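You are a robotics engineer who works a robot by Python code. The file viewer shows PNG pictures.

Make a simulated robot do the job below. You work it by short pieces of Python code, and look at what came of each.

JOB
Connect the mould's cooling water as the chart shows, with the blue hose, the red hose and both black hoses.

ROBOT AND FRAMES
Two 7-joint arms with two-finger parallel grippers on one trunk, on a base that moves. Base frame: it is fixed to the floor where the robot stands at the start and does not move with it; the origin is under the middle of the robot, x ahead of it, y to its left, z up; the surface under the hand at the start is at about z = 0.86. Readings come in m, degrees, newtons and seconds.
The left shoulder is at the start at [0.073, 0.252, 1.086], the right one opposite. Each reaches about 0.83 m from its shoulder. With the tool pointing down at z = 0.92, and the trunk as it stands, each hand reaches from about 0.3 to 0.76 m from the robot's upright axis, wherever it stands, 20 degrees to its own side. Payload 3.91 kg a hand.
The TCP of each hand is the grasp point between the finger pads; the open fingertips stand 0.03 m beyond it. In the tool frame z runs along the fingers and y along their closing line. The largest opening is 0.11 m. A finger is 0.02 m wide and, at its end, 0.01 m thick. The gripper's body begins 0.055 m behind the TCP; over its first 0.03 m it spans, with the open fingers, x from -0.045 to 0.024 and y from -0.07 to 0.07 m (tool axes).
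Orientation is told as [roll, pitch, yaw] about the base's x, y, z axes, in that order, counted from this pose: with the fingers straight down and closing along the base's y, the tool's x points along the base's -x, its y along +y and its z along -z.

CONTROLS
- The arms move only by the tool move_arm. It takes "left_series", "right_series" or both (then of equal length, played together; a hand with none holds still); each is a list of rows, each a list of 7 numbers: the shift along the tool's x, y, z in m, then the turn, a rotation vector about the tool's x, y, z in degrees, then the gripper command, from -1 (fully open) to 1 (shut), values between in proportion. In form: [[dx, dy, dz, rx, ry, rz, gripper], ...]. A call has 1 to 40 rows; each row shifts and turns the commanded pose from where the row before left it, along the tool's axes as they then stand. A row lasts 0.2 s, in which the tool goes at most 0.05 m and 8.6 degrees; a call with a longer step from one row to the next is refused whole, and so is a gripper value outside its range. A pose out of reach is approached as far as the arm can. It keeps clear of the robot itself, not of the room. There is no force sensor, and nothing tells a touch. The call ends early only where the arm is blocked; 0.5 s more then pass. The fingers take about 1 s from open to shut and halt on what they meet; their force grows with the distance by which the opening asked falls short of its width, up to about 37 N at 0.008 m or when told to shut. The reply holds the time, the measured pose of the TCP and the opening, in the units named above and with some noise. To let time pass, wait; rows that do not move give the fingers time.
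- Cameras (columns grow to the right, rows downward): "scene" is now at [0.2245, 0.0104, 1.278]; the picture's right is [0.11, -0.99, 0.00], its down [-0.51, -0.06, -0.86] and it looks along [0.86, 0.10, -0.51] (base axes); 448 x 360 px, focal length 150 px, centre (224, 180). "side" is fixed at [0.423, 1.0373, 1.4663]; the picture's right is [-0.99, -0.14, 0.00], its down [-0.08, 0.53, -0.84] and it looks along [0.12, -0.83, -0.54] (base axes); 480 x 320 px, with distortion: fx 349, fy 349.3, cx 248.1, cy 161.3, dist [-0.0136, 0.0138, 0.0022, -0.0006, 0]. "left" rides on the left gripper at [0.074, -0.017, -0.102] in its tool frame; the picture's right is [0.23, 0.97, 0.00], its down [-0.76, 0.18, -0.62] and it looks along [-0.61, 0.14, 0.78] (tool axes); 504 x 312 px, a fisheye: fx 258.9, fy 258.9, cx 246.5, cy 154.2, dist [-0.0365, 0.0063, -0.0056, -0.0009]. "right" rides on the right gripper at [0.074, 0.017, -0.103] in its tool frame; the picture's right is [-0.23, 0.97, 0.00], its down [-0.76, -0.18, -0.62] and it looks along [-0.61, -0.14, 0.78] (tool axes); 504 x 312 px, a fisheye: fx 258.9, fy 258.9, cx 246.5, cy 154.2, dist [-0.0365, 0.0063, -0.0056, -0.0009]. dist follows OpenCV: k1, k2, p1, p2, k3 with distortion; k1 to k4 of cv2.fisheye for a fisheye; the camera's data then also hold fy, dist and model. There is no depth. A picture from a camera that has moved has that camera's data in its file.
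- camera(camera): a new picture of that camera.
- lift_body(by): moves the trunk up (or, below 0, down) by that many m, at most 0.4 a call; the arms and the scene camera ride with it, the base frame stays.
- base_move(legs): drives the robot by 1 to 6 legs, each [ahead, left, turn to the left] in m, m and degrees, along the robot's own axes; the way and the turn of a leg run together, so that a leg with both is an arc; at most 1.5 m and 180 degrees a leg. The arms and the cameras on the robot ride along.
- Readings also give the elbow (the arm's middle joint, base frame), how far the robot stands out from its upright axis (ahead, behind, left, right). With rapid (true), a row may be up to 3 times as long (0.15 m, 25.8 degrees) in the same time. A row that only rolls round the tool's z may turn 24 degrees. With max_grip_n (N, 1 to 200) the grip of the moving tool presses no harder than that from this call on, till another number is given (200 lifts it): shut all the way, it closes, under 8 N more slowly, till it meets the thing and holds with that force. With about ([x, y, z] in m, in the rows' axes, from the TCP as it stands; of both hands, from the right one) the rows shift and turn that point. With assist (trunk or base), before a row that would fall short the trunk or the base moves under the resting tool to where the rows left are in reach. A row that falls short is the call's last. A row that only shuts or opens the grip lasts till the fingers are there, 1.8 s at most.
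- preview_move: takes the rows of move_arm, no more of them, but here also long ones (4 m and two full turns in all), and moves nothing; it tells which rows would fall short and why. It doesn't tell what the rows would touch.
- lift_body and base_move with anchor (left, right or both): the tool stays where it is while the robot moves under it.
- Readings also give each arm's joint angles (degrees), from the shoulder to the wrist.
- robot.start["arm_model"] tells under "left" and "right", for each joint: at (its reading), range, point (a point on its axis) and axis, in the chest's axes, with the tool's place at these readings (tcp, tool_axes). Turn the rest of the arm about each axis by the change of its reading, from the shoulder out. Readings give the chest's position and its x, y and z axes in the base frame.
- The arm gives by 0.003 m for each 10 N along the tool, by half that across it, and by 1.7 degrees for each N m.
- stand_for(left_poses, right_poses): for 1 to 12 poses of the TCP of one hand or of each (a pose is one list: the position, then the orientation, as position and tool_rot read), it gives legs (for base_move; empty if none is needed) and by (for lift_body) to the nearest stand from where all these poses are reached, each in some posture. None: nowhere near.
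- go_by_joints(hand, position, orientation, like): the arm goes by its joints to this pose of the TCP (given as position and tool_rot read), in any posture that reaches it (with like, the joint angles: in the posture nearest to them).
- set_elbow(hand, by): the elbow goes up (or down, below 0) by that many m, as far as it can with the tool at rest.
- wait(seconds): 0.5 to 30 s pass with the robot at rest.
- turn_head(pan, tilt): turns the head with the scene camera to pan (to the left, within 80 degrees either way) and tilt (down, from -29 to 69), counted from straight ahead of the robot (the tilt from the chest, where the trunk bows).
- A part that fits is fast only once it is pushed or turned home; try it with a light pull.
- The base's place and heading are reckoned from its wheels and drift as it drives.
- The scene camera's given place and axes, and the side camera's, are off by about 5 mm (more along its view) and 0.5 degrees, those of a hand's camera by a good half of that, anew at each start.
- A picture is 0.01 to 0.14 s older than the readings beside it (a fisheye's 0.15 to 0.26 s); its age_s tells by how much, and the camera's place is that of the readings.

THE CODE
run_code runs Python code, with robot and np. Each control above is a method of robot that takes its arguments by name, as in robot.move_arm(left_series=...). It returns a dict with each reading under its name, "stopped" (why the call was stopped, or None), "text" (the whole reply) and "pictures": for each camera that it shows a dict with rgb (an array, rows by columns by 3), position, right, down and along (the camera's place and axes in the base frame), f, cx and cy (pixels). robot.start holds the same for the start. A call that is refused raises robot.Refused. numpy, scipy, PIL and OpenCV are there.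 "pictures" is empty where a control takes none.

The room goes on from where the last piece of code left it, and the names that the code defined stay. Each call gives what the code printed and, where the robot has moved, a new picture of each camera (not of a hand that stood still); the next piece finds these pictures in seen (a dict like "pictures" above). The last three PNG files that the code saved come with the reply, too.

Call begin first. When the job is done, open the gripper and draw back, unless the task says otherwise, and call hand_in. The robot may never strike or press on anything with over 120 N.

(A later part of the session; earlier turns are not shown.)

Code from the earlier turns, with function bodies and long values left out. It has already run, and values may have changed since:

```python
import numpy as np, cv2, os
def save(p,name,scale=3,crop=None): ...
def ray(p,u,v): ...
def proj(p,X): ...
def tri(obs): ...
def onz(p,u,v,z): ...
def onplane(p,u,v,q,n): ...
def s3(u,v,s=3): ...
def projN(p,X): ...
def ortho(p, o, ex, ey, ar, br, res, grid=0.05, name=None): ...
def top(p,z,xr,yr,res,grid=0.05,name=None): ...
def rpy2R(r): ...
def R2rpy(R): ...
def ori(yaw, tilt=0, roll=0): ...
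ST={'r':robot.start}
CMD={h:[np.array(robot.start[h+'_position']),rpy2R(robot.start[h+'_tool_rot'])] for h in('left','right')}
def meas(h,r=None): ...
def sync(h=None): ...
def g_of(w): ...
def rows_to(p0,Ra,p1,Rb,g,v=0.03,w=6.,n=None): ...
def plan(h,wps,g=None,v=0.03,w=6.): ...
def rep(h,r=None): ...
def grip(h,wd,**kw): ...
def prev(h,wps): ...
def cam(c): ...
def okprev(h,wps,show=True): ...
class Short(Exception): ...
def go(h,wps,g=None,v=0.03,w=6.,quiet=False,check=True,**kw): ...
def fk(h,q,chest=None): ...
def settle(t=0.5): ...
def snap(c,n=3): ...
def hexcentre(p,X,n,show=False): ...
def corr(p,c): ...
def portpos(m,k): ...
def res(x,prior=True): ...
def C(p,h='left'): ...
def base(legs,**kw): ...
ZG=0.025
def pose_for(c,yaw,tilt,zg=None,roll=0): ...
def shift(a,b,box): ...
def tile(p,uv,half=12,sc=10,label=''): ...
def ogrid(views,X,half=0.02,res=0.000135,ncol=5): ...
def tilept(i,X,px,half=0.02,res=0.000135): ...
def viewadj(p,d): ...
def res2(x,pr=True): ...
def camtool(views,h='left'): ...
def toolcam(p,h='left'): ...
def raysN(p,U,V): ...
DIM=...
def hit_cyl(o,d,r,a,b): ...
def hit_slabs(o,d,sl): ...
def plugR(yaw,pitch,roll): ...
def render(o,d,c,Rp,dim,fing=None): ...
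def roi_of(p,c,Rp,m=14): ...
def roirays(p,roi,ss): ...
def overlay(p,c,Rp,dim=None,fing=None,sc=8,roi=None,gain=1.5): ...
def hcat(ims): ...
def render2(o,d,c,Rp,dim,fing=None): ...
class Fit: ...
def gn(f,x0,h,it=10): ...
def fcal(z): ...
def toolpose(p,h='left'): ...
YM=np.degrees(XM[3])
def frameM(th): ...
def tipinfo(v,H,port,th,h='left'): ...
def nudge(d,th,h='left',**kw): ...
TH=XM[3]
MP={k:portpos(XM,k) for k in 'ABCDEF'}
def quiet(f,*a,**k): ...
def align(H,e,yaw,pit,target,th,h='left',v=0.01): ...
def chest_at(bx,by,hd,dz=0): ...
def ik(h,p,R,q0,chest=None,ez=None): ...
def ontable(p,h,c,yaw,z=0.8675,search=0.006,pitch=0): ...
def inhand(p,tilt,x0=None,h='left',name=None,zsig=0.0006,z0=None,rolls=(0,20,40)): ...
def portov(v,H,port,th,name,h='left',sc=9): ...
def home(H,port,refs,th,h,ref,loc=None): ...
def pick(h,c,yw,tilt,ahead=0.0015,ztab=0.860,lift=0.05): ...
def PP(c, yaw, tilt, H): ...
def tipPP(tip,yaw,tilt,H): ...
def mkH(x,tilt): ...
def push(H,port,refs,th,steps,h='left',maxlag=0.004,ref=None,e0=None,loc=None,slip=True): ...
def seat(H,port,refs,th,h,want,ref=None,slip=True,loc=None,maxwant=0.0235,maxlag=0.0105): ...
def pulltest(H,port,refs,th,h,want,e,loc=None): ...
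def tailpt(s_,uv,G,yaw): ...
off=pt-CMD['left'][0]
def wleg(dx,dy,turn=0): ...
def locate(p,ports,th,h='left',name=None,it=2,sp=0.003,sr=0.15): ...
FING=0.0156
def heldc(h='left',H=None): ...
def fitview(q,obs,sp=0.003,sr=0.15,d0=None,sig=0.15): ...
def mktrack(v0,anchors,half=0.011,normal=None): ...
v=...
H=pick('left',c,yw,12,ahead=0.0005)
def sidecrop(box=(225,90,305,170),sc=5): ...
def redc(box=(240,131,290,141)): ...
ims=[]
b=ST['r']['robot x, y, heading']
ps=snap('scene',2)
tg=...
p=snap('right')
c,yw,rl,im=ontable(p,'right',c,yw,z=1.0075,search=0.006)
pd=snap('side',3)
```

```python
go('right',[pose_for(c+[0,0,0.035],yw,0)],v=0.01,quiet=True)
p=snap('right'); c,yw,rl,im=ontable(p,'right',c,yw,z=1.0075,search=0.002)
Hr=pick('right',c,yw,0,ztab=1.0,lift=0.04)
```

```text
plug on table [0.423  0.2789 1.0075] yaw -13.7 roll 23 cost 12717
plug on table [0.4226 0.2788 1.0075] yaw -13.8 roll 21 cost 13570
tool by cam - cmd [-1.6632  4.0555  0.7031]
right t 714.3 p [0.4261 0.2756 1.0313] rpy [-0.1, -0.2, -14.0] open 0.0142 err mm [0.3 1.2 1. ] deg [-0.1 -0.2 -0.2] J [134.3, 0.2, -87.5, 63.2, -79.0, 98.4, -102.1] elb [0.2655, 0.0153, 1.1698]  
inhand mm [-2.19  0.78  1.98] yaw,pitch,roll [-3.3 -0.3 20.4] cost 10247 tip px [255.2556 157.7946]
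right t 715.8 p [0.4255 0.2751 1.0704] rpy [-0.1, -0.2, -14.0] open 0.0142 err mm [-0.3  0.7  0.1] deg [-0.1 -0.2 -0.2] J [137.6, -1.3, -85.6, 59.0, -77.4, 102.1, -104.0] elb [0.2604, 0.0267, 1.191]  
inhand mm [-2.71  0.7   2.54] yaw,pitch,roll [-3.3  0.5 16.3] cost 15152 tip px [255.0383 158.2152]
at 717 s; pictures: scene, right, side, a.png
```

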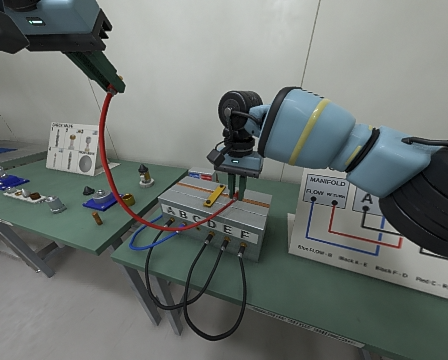

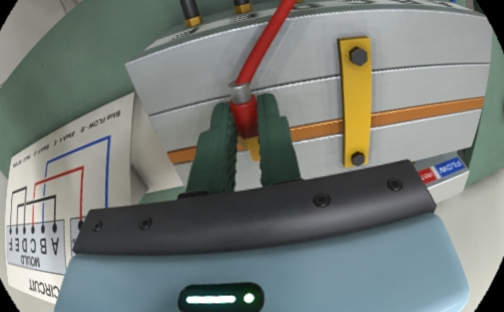

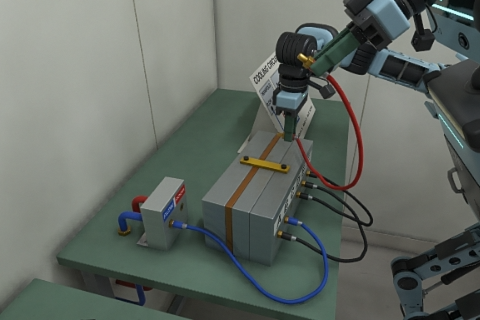

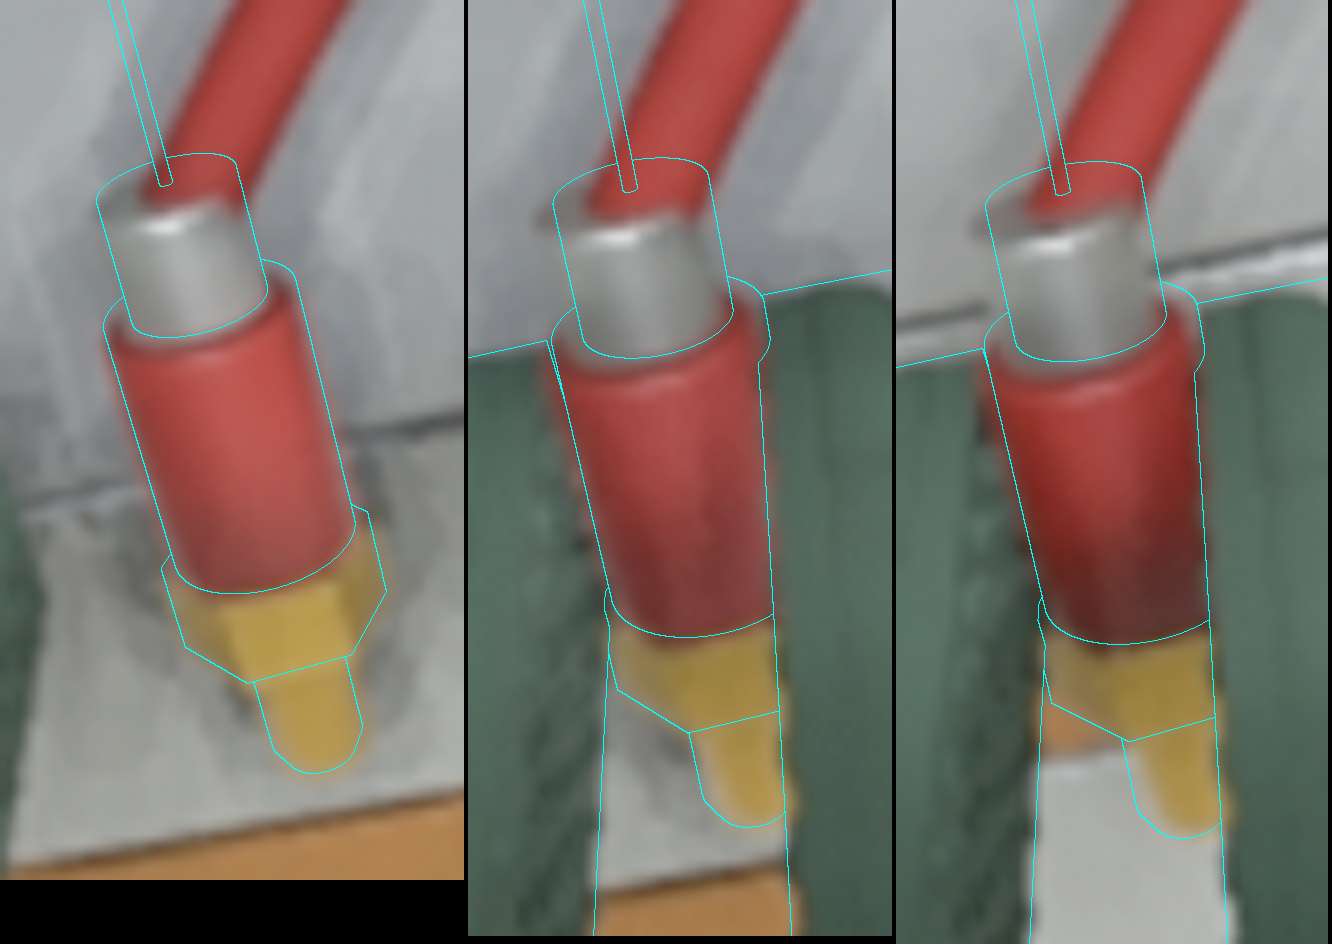

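```python
z0r=Hr['z0']; Hr=mkH([-0.0022,0.0002,z0r,0.3,0,20],0)
go('left',[PP([0.36,0.51,1.17],5,28,H)],v=0.012,w=3,quiet=True)
go('right',[PP([0.325,0.20,1.05],-14,0,Hr)],v=0.012,quiet=True)
go('left',[PP([0.34,0.48,1.09],0,16,H)],v=0.012,w=3,quiet=True)
b=ST['r']['robot x, y, heading']
base([wleg(-0.15-b[0],0.185-b[1],-10-b[2])],anchor='both')
rep('left'); rep('right')
def inhand2(p,tilt,x0,h,z0,amin=-0.014,name=None,zsig=0.0006):
    q=toolcam(p,h); Lr=ori(0,tilt).T; base_=np.array([0,0,ZG])
    def un(x): return base_+Lr@x[:3], Lr@plugR(*x[3:6])
    x=np.array(x0,float); c,Rp=un(x); F=Fit(q,c,Rp,FING)
    a=proj(q,c-Rp[:,0]*0.02); lim=np.linalg.norm(proj(q,c+Rp[:,0]*amin)-a)/50
    keep=F.al>lim; m=F.m.copy(); m[F.m]=keep; F.m=m; F.ac=F.ac[keep]; F.al=F.al[keep]; F.Y=F.Y[keep]
    f=lambda x,b=0.7:np.r_[F.res(*un(x),DIM,b),(x[2]-z0)/zsig*6,x[1]/0.001*6,x[3]/1.0*6]
    x,cst=gn(f,x,np.array([0.0002,0.0002,0.0003,0.4,0.5,3]),12)
    c,Rp=un(x); print('inhand2 mm',np.round(x[:3]*1000,2),'ypr',np.round(x[3:],1),'cost',round(cst),'tip px',proj(q,c+Rp[:,0]*DIM['n2']))
    im=overlay(q,c,Rp,fing=FING)
    if name: save(im,name,1)
    return dict(x=x,c=c,R=Rp,im=im,z0=z0)
p=snap('right',4); Hr2=inhand2(p,0,Hr['x'],'right',z0r,name='a.png'); save(p,'b.png',2)
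```

```text
base [-0.1561, 0.1838, -9.8] chest [-0.1023, 0.1758, 1.1003] L [0.3344, 0.4758, 1.1129] R [0.3261, 0.1995, 1.0717] [0.1904, -0.0691, 1.1946]
left t 726.7 p [0.3344 0.4758 1.1129] rpy [-0.1, -16.0, -0.2] open 0.0142 err mm [0. 0. 0.] deg [0. 0. 0.] J [18.3, 118.3, 34.9, 116.7, 112.0, -84.1, 49.5] elb [0.066, 0.6913, 1.2573]  
right t 726.7 p [0.3261 0.1995 1.0717] rpy [0.0, -0.1, -14.4] open 0.0142 err mm [0. 0. 0.] deg [0. 0. 0.] J [138.1, -5.2, -82.3, 70.6, -75.2, 101.3, -96.9] elb [0.1904, -0.0691, 1.1946]  
inhand2 mm [-2.36  0.48  2.39] ypr [-0.1  0.  24. ] cost 5541 tip px [257.6162 157.7907]
at 727 s; pictures: scene, right, left, side, a.png, b.png
```

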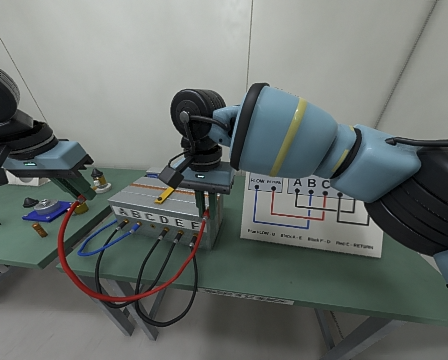

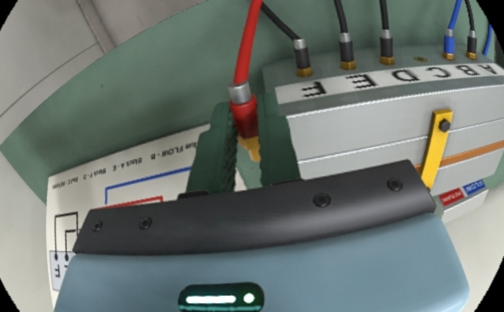

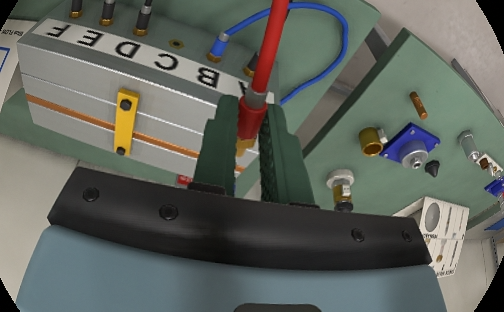

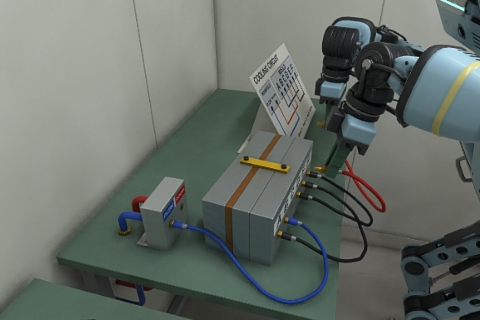

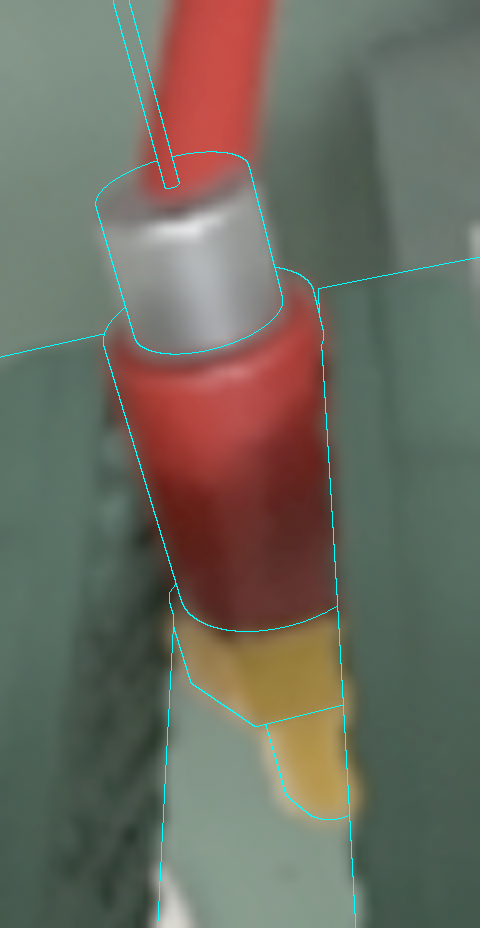

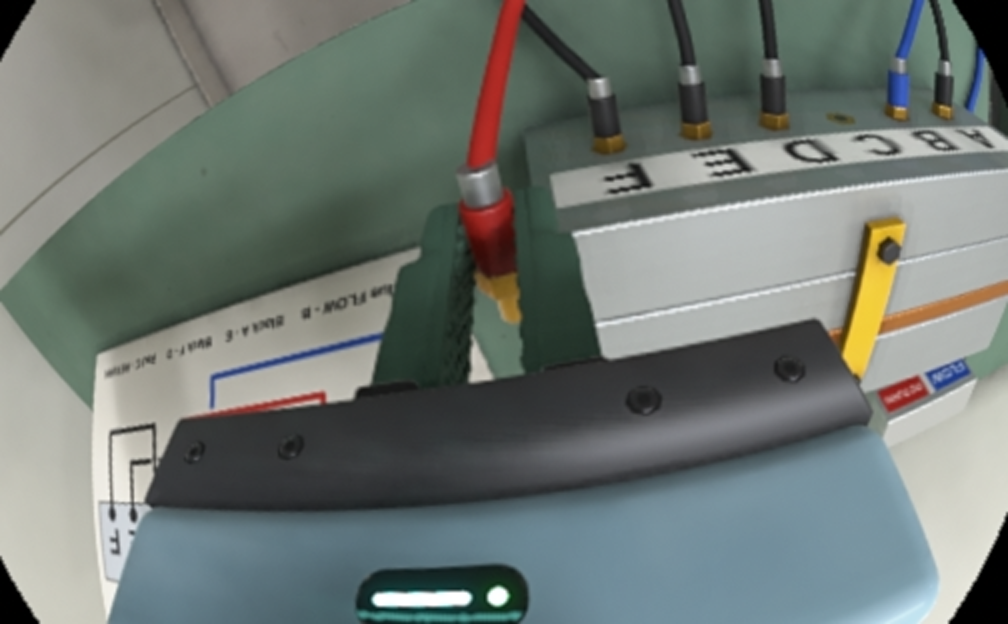

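```python
Hr=dict(mkH([-0.00236,0.0003,0.0023,0.2,0.0,24],0),z0=z0r)
DIM['rho']=0.004
n=frameM(TH)[:,0]; lf=frameM(TH)[:,1]
go('left',[tipPP(MP['C']-n*0.03+lf*0.03+[0,0,0.07],YM,12,H)],v=0.012,quiet=True)
p=snap('left'); save(p,'c.png',2)
v=locate(p,[MP['C']],TH,'left',it=3,sp=0.006)
off=v['position']-C(p,'left')['position']; print(off)
if np.linalg.norm(off)<0.012:
    st=MP['C']-n*0.017-lf*0.0075-np.r_[off[:2],0]
    go('left',[tipPP(st+[-0.004,0.002,0.035],YM,12,H),tipPP(st,YM,12,H)],v=0.012)
    p=snap('left'); save(p,'b.png',2)
    H2=inhand(p,12,H['x'],h='left',z0=H['z0'])
    d0=np.r_[off[:2],0,0,0,0]; v=viewadj(C(p,'left'),d0); e,y,pi=tipinfo(v,H2,MP['C'],TH,'left'); portov(v,H2,MP['C'],TH,'a.png','left')
```

```text
Traceback (most recent call last):
  File "code134", line 6, in <module>
    v=locate(p,[MP['C']],TH,'left',it=3,sp=0.006)
  File "code83", line 11, in locate
    s=least_squares(f,d,x_scale=0.001); d=s.x
  File "code83", line 10, in <lambda>
    f=lambda d:np.r_[np.concatenate([(proj(viewadj(q,d),X)-uv)/0.15 for X,uv,ar in good]),d[:3]/np.array([sp,sp,0.001]),d[3:]/np.radians([0.12,0.12,sr])]
                     ~~~~~~~~~~~~~~^^^^^^^^^^^^^^^^^^^^^^^^^^^^^^^^^^^^^^^^^^^^^^^^^^^^^^
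ValueError: need at least one array to concatenate
at 730 s; pictures: scene, left, side, c.png
```

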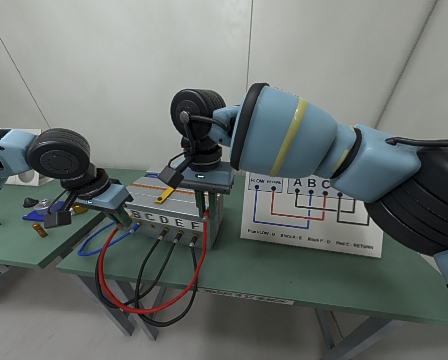

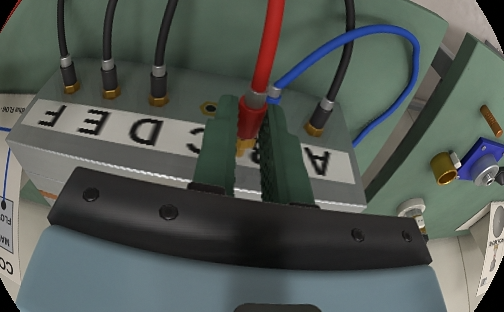

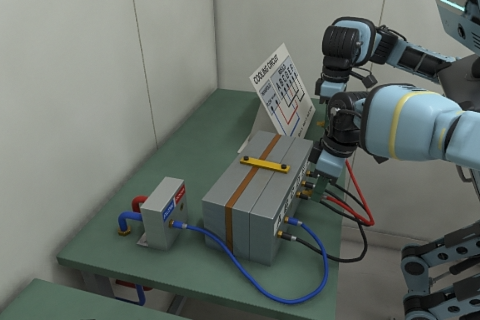

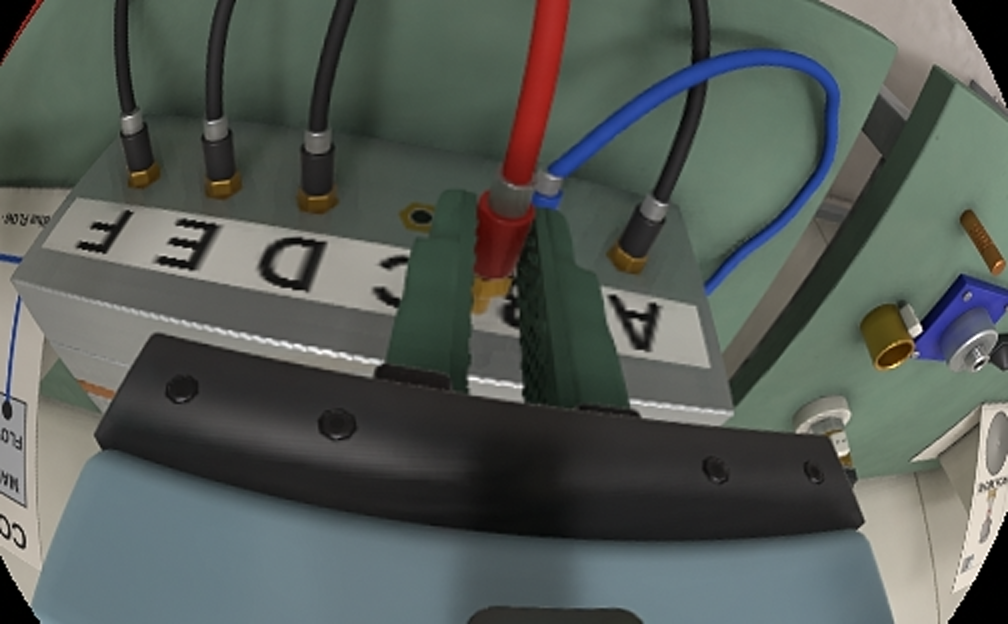

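```python
q=C(p,'left'); d,rs=fitview(q,[(MP['C'],np.array([210.3,107.3]))],sp=0.006); off=d[:3]; print(off*1000)
go('right',[(CMD['right'][0]+[-0.01,-0.03,0],None)],v=0.01,quiet=True)
st=MP['C']-n*0.018-lf*0.0075-np.r_[off[:2],0]
go('left',[tipPP(st+[-0.004,0.002,0.045],YM,12,H),tipPP(st,YM,12,H)],v=0.012)
p=snap('left'); save(p,'b.png',2)
H2=inhand(p,12,H['x'],h='left',z0=H['z0'])
d0=np.r_[off[:2],0,0,0,0]; v=viewadj(C(p,'left'),d0); e,y,pi=tipinfo(v,H2,MP['C'],TH,'left'); portov(v,H2,MP['C'],TH,'a.png','left')
```

```text
[ 1.7055 -6.5767  0.0867]
left t 733.8 p [0.3497 0.3971 0.9438] rpy [-0.2, -12.1, -14.1] open 0.0142 err mm [-1.8 -0.  -0.5] deg [-0.2 -0.   0.2] J [-7.1, 128.3, 32.7, 123.4, 99.7, -57.4, 52.2] elb [0.1536, 0.6435, 1.2494]  
inhand mm [-1.98 -0.08  0.13] yaw,pitch,roll [0.2 0.3 8.7] cost 2415 tip px [237.4875 153.0494]
  tip in/left/up mm [-17.95  -5.79  -0.01] yaw 0.5 pitch 0.3
at 734 s; pictures: scene, right, left, side, b.png, a.png
```

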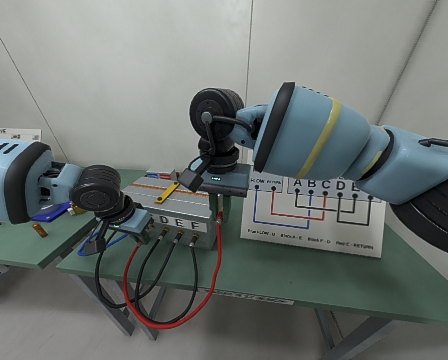

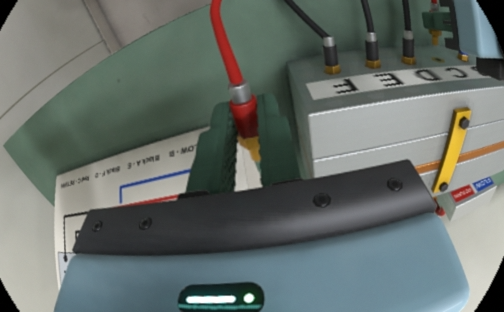

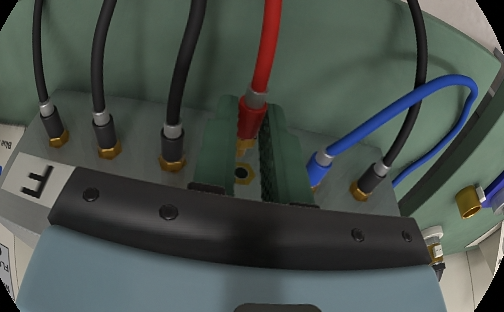

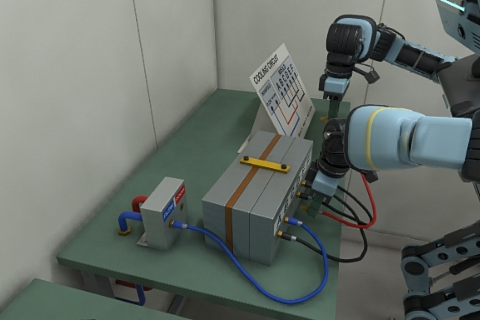

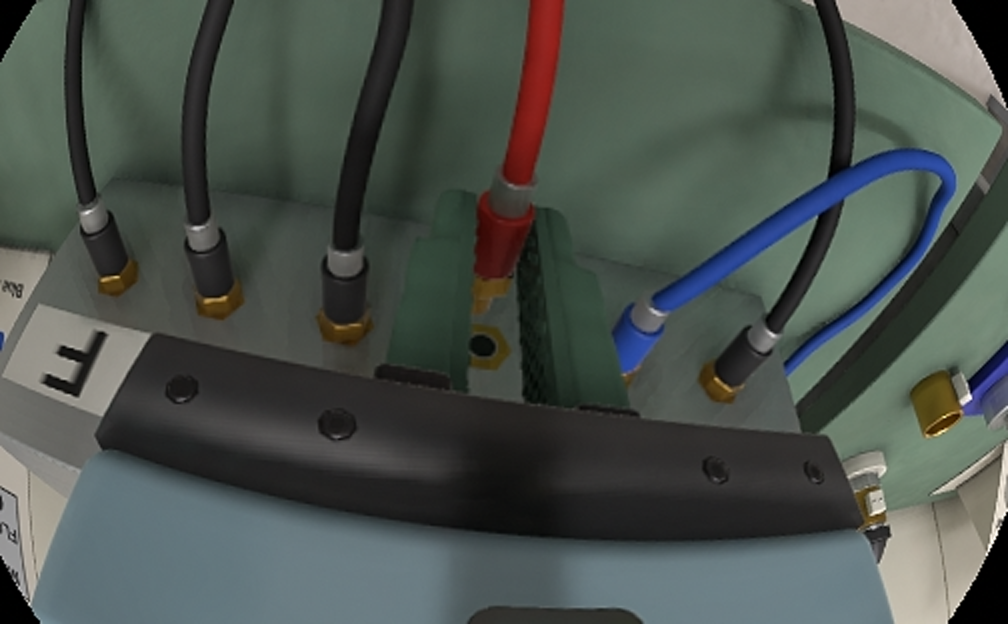

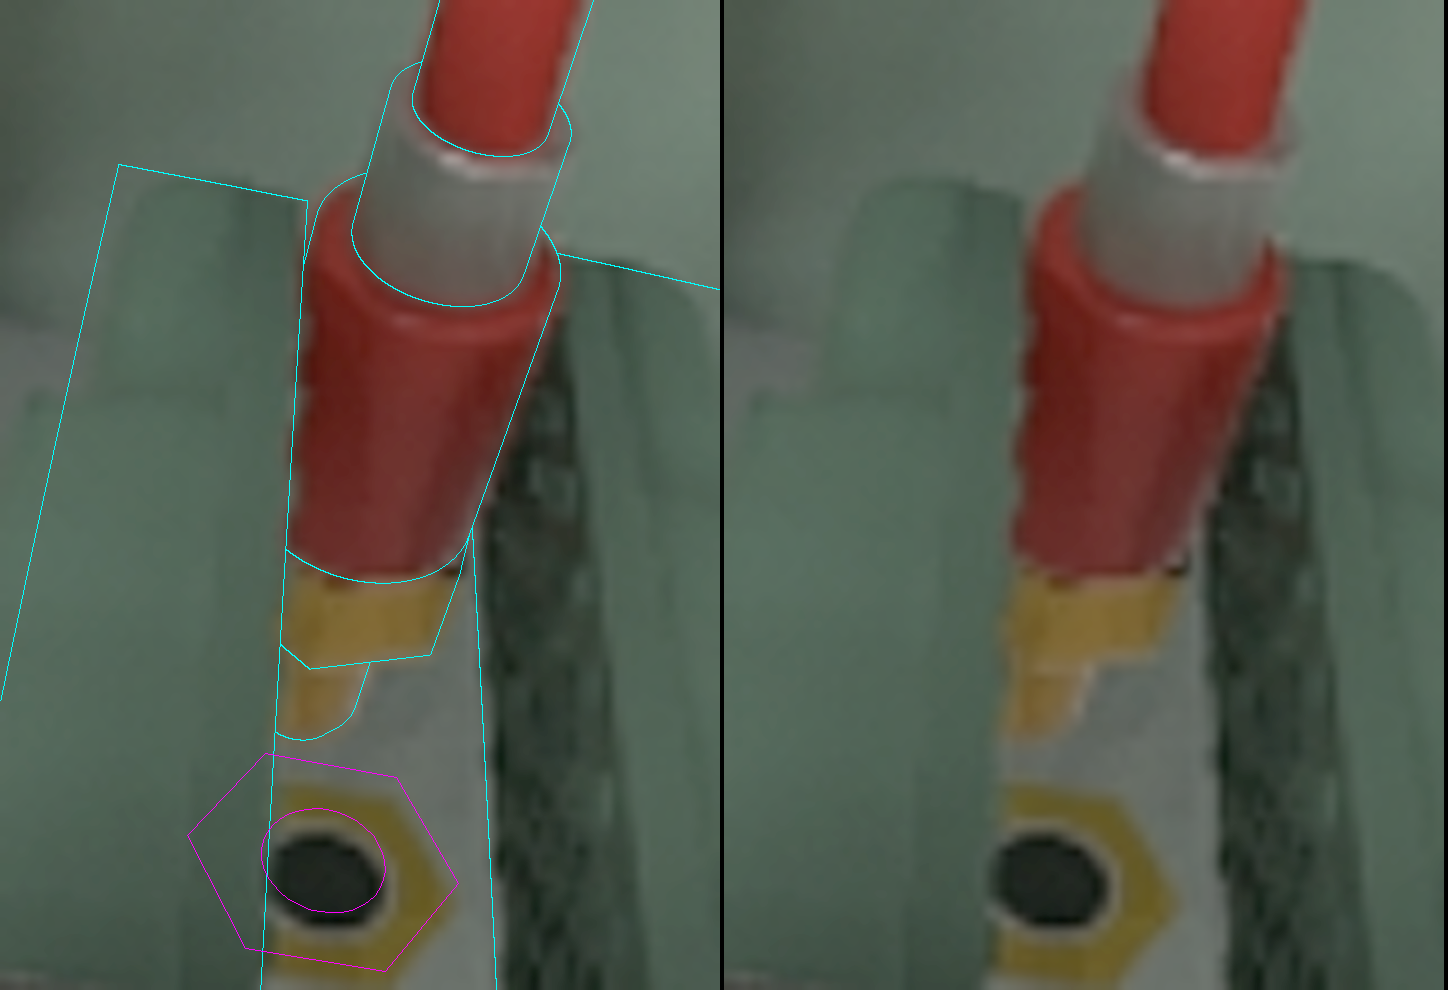

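```python
H=dict(H2,z0=H['z0']); Hk=H
def mktrack(v0,anchors,half=0.011,normal=None,dprior=None,thr=0.75):
    res=0.00025; T=[]; dprior=np.zeros(6) if dprior is None else np.r_[dprior[:2],0,0,0,0]
    for X in anchors:
        n=X-v0['position'] if normal is None else np.array(normal,float); n=n/np.linalg.norm(n); ex=np.cross(n,[0,0,1.]); ex/=np.linalg.norm(ex); ey=np.cross(n,ex)
        T.append((X,ex,ey,ortho(v0,X,ex,ey,(-half,half),(-half,half),res,0).astype(np.float32)))
    def loc(p,refs,th,h):
        q=viewadj(C(p,h),dprior); d=np.zeros(6); m=0.007
        for k in range(2):
            v=viewadj(q,d); obs=[]; sc=[]
            for X,ex,ey,t in T:
                im=ortho(v,X,ex,ey,(-half-m,half+m),(-half-m,half+m),res,0).astype(np.float32)
                r=cv2.matchTemplate(im,t,cv2.TM_CCOEFF_NORMED); _,mx,_,(x,y)=cv2.minMaxLoc(r[1:-1,1:-1]); x+=1;y+=1
                par=lambda a,b,c:0.5*(a-c)/(a-2*b+c)
                a=(x+par(*r[y,x-1:x+2]))*res-m; b=(y+par(*r[y-1:y+2,x]))*res-m; sc.append(round(mx,2))
                if mx>thr: obs.append((X,proj(v,X+a*ex+b*ey)))
            if not obs: print('  TRACK LOST',sc); return q
            d,rs=fitview(q,obs,d0=d,sig=0.25)
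        print('  trk shift mm',np.round(d[:3]*1000,2),'res',np.round(rs,2),'score',sc)
        return viewadj(q,d)
    loc.T=T
    return loc
q=viewadj(C(p,'left'),d0); d,rs=fitview(q,[(MP['C'],np.array([240.83,172.5]))]); print(d*1000)
v0=viewadj(q,d)
locC=mktrack(v0,[MP[k]-n*0.005+[0,0,0.004] for k in 'EDA'],dprior=d0+d)
save(np.hstack([t[3] for t in locC.T]).astype(np.uint8),'c.png',3)
v=locC(p,None,TH,'left'); e,y,pi=tipinfo(v,H,MP['C'],TH,'left')
align(H,e,y,pi,[-0.005,0,-0.0005],TH,'left')
p=snap('left'); v=locC(p,None,TH,'left'); e,y,pi=tipinfo(v,H,MP['C'],TH,'left')
if abs(e[1])>0.0004 or abs(e[2]+0.0005)>0.0006:
    align(H,e,0,0,[-0.004,0,-0.0005],TH,'left')
    p=snap('left'); v=locC(p,None,TH,'left'); e,y,pi=tipinfo(v,H,MP['C'],TH,'left')
portov(v,H,MP['C'],TH,'a.png','left')
```

```text
[-2.3429 -0.1757 -0.3626  0.0116  0.3632 -0.0436]
  trk shift mm [-0.01 -0.01 -0.4 ] res [ 0.02 -0.02 -0.    0.02 -0.01 -0.02] score [1.0, 1.0, 1.0]
  tip in/left/up mm [-20.21  -6.56  -0.44] yaw 0.5 pitch 0.3
  trk shift mm [ 1.69 -0.05  1.17] res [ 0.13 -0.09 -0.17  0.17  0.09 -0.04] score [0.95, 0.94, 0.98]
  tip in/left/up mm [-3.97  0.51 -0.41] yaw -0.1 pitch 0.0
  trk shift mm [0.72 0.42 0.92] res [ 0.   -0.06 -0.04  0.16  0.05 -0.08] score [0.95, 0.95, 0.97]
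  tip in/left/up mm [-3.94  0.48 -0.39] yaw 0.0 pitch 0.0
at 737 s; pictures: scene, left, side, c.png, a.png
```

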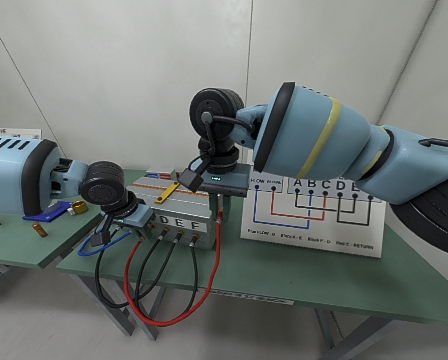

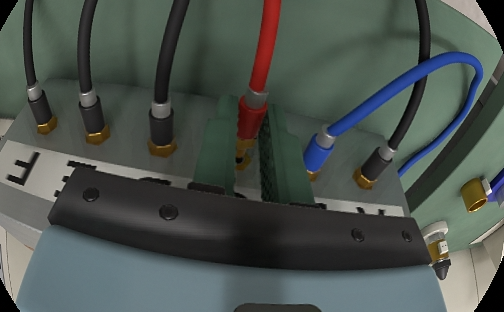

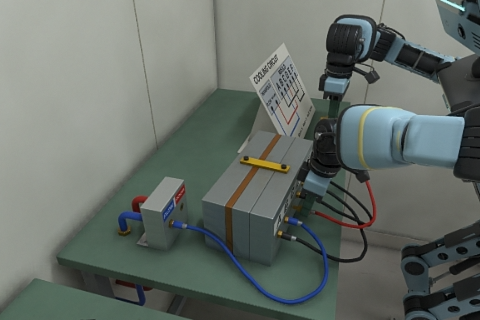

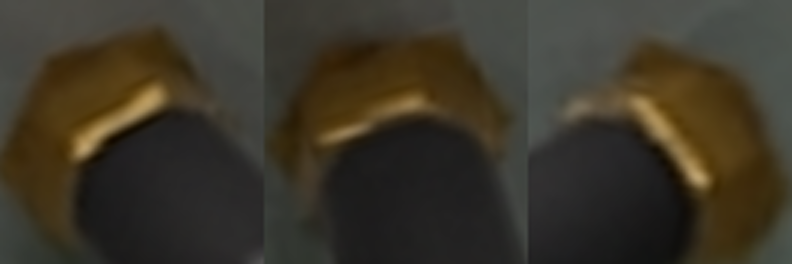

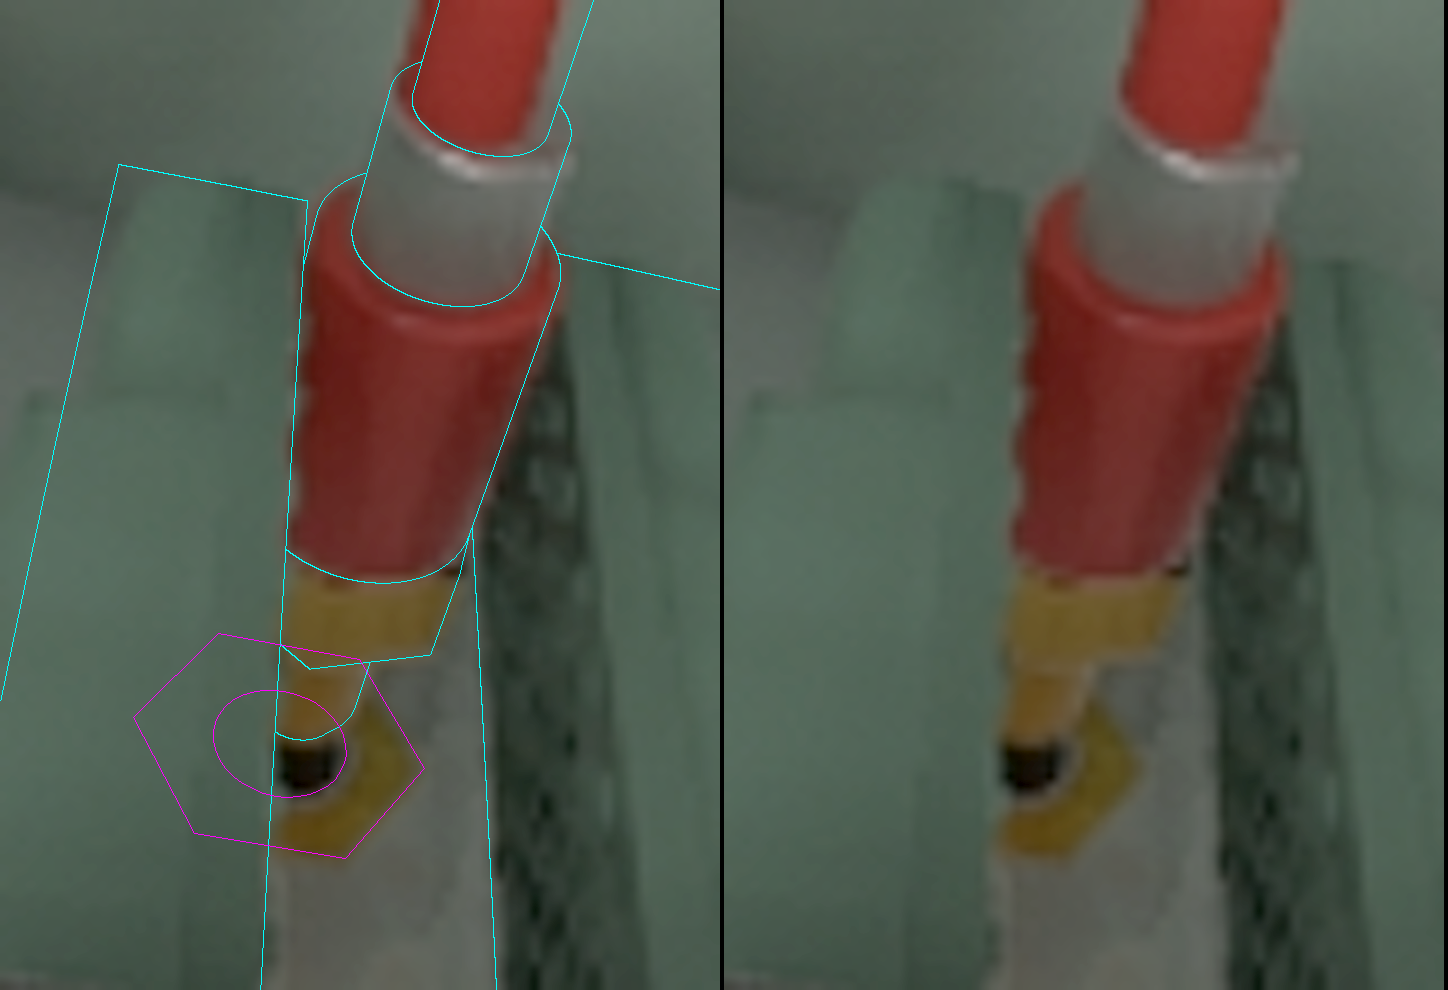

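```python
nudge([0,-0.0003,0],TH,'left',quiet=True)
ref=p
p,v,want,e,ok=push(H,MP['C'],None,TH,[0.002]*5,'left',maxlag=0.0028,ref=ref,loc=locC)
if ok:
    p,v,want,e=seat(H,MP['C'],None,TH,'left',want,ref=ref,loc=locC)
locC(p,None,TH,'left')
portov(v,H,MP['C'],TH,'a.png','left'); save(p,'b.png',2)
```

```text
start [-3.56 -0.59 -0.63] 0.0 0.0
want -1.6 seen [-2.46 -0.19  0.13] yaw -0.0 pit -0.1 slip px [0.16 0.08] read err [ 0.8 -0.2 -0. ] open 0.0142
want 0.4 seen [ 0.38 -0.77 -0.3 ] yaw 0.1 pit -0.0 slip px [ 0.18 -0.01] read err [-0.1  0.5  0.1] open 0.0142
want 2.4 seen [ 2.15 -0.76 -0.1 ] yaw 0.1 pit -0.0 slip px [ 0.16 -0.02] read err [-0.2 -0.7 -0.3] open 0.0142
want 4.4 seen [4.27 0.04 0.27] yaw 0.1 pit -0.1 slip px [ 0.17 -0.03] read err [-0.1  0.6 -0.2] open 0.0142
want 6.4 seen [ 4.99 -0.03  0.4 ] yaw 0.2 pit -0.2 slip px [ 0.21 -0.05] read err [-1.4  0.2 -0.1] open 0.0142
want 8.4 seen [ 7.59 -0.15  0.16] yaw 0.3 pit 0.1 slip px [ 0.16 -0.  ] read err [0.6 1.5 0.8] open 0.0142
want 10.4 seen [8.19 0.07 0.24] yaw 0.1 pit -0.1 slip px [ 0.17 -0.02] read err [-2.7  1.2 -0. ] open 0.0142
want 12.4 seen [ 9.31 -0.02  0.14] yaw 0.2 pit -0.3 slip px [ 0.2  -0.01] read err [-3.8  0.5 -0.8] open 0.0142
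want 14.4 seen [9.8  0.01 0.38] yaw 0.4 pit -0.3 slip px [ 0.16 -0.04] read err [-5.3 -0.2 -0. ] open 0.0142
want 16.4 seen [10.47  0.02  0.41] yaw 0.2 pit -0.7 slip px [ 0.21 -0.05] read err [-7.3  0.  -0.3] open 0.0142
want 17.6 seen [10.83 -0.    0.26] yaw 0.2 pit -0.7 slip px [ 0.18 -0.05] read err [-8.2  0.1 -0.4] open 0.0142
want 18.8 seen [13.81 -0.01  0.12] yaw 0.2 pit -0.6 slip px [ 0.17 -0.02] read err [-6.  -0.4  0.5] open 0.0142
want 20.0 seen [15.16 -0.06  0.03] yaw 0.2 pit -0.6 slip px [0.17 0.03] read err [-5.7  1.4 -0.1] open 0.0142
want 21.2 seen [15.17 -0.05  0.06] yaw 0.3 pit -0.7 slip px [0.26 0.  ] read err [-6.8  1.4 -0.1] open 0.0142
at stop
  trk shift mm [ 0.55 -0.66  0.52] res [-0.15 -0.09  0.13  0.2  -0.02 -0.13] score [0.94, 0.91, 0.96]
at 756 s; pictures: scene, left, side, a.png, b.png
```

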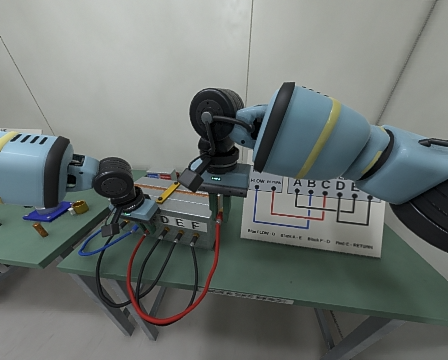

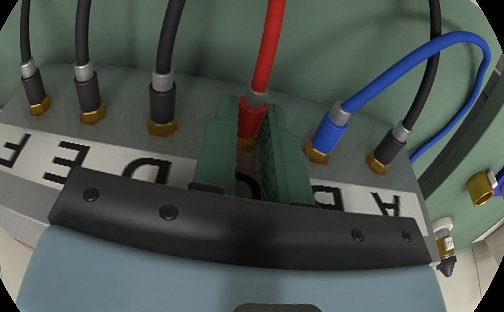

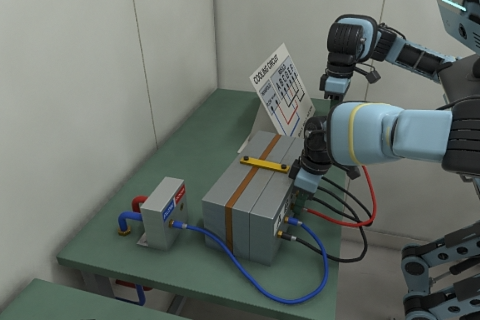

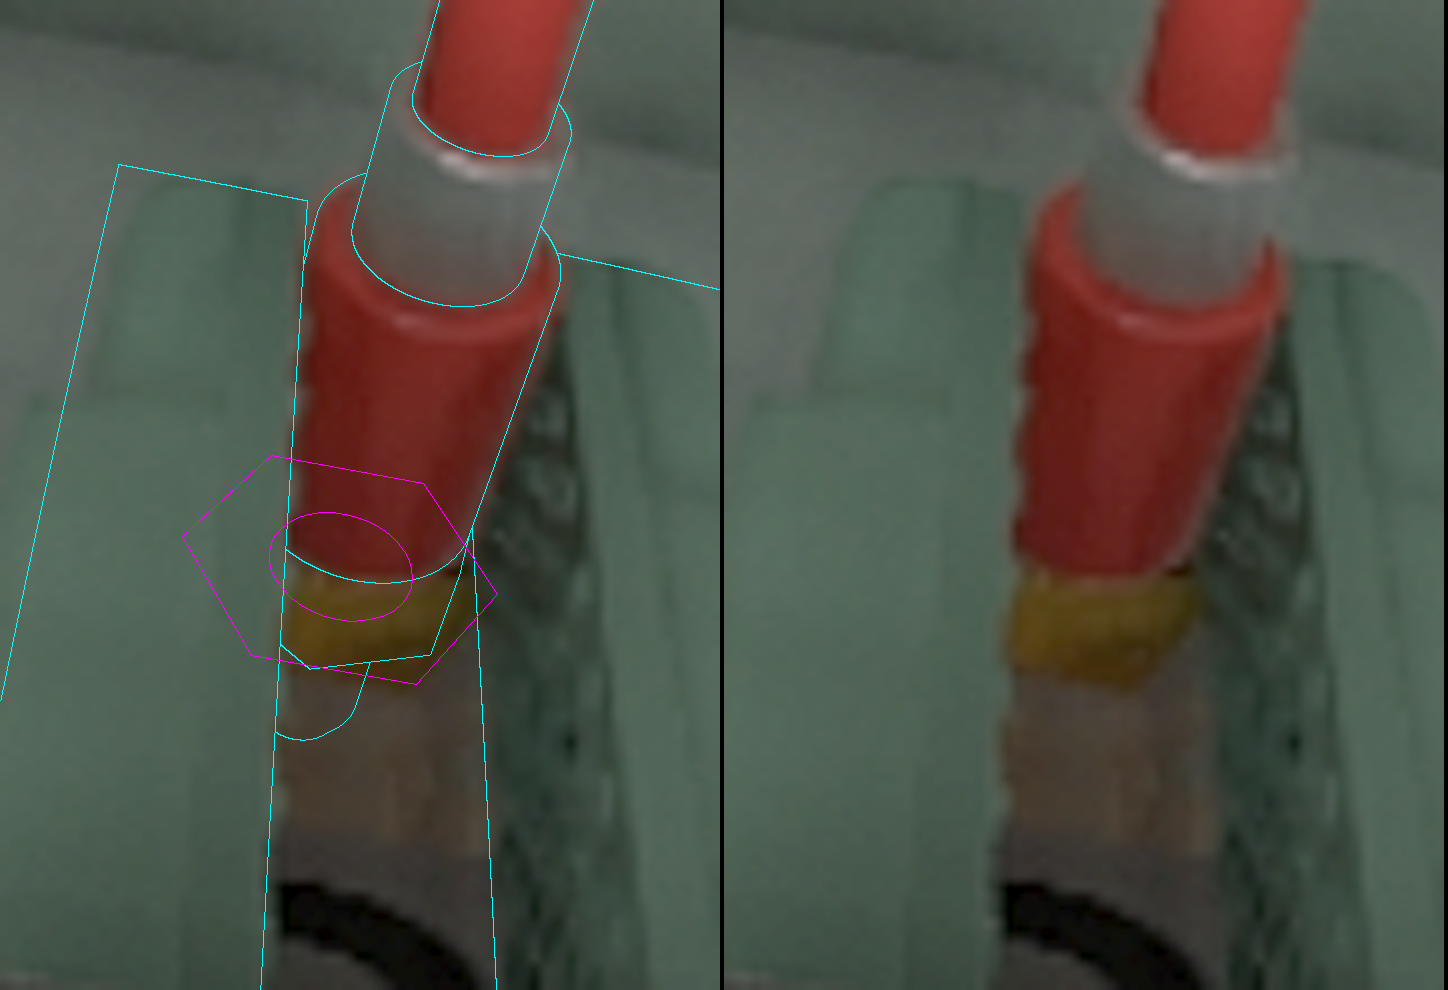

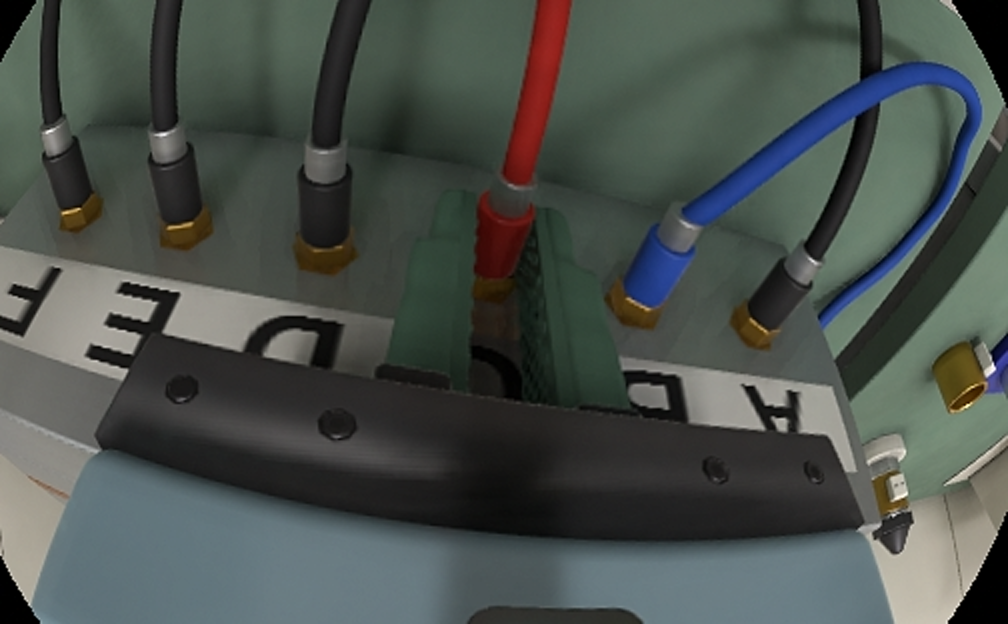

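```python
held=pulltest(H,MP['C'],None,TH,'left',want,e,loc=locC)
if held:
    grip('left',0.028)
    nudge([-0.003,0,0.04],TH,'left',v=0.01,quiet=True)
    nudge([-0.015,0,0.03],TH,'left',v=0.015,quiet=True)
    p=snap('left'); save(p,'b.png',2)
    go('left',[([0.33,0.45,1.10],ori(-10,15)),([0.29,0.50,1.12],ori(-10,20))],v=0.02)
    ps=snap('scene',1); pd=snap('side',1)
    save(ps,'a.png',4,(50,140,290,340)); save(pd,'c.png',4,(220,80,450,300))
    print(robot.stand_for(right_poses=[[0.635,0.427,0.943,0,0,-7.5],[0.65,0.424,0.943,0,0,-7.5],[0.62,0.42,1.08,0,0,-7.5]])['text'])
```

```text
start [15.06 -0.01  0.16] 0.3 -0.8
want 22.4 seen [15.12  0.04  0.11] yaw 0.2 pit -0.9 slip px [-0.02 -0.01] read err [-7.9  1.4 -0. ] open 0.0142
want 15.2 seen [15.15 -0.06  0.1 ] yaw 0.2 pit -0.1 slip px [-0.05  0.07] read err [-1.   1.5 -0.4] open 0.0142
want 13.7 seen [15.16 -0.02  0.13] yaw 0.2 pit -0.0 slip px [-0.02  0.02] read err [ 0.5  1.5 -0.4] open 0.0142
want 12.5 seen [15.1   0.    0.18] yaw 0.1 pit 0.3 slip px [-0.05  0.02] read err [ 1.5  1.5 -0.5] open 0.0142
HELD
left t 761.9 p [0.3861 0.3935 0.9445] rpy [0.2, -11.6, -15.0] open 0.0282 err mm [ 0.3 -1.1  0.2] deg [ 0.2  0.  -0.1] J [-11.3, 131.7, 34.8, 115.3, 103.3, -57.0, 46.2] elb [0.1685, 0.6265, 1.2505]  
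left t 767.3 p [0.2921 0.4993 1.1207] rpy [0.3, -19.8, -10.1] open 0.0282 err mm [ 2.1 -0.7  0.7] deg [0.3 0.1 0. ] J [29.8, 104.9, 34.4, 124.4, 108.8, -92.7, 41.5] elb [0.037, 0.7303, 1.1892]  
legs: [[0.225, 0.225, 0.0], [0.0, 0.0, 30.0]]
by: 0.0
at 768 s; pictures: scene, left, side, b.png, a.png, c.png
```

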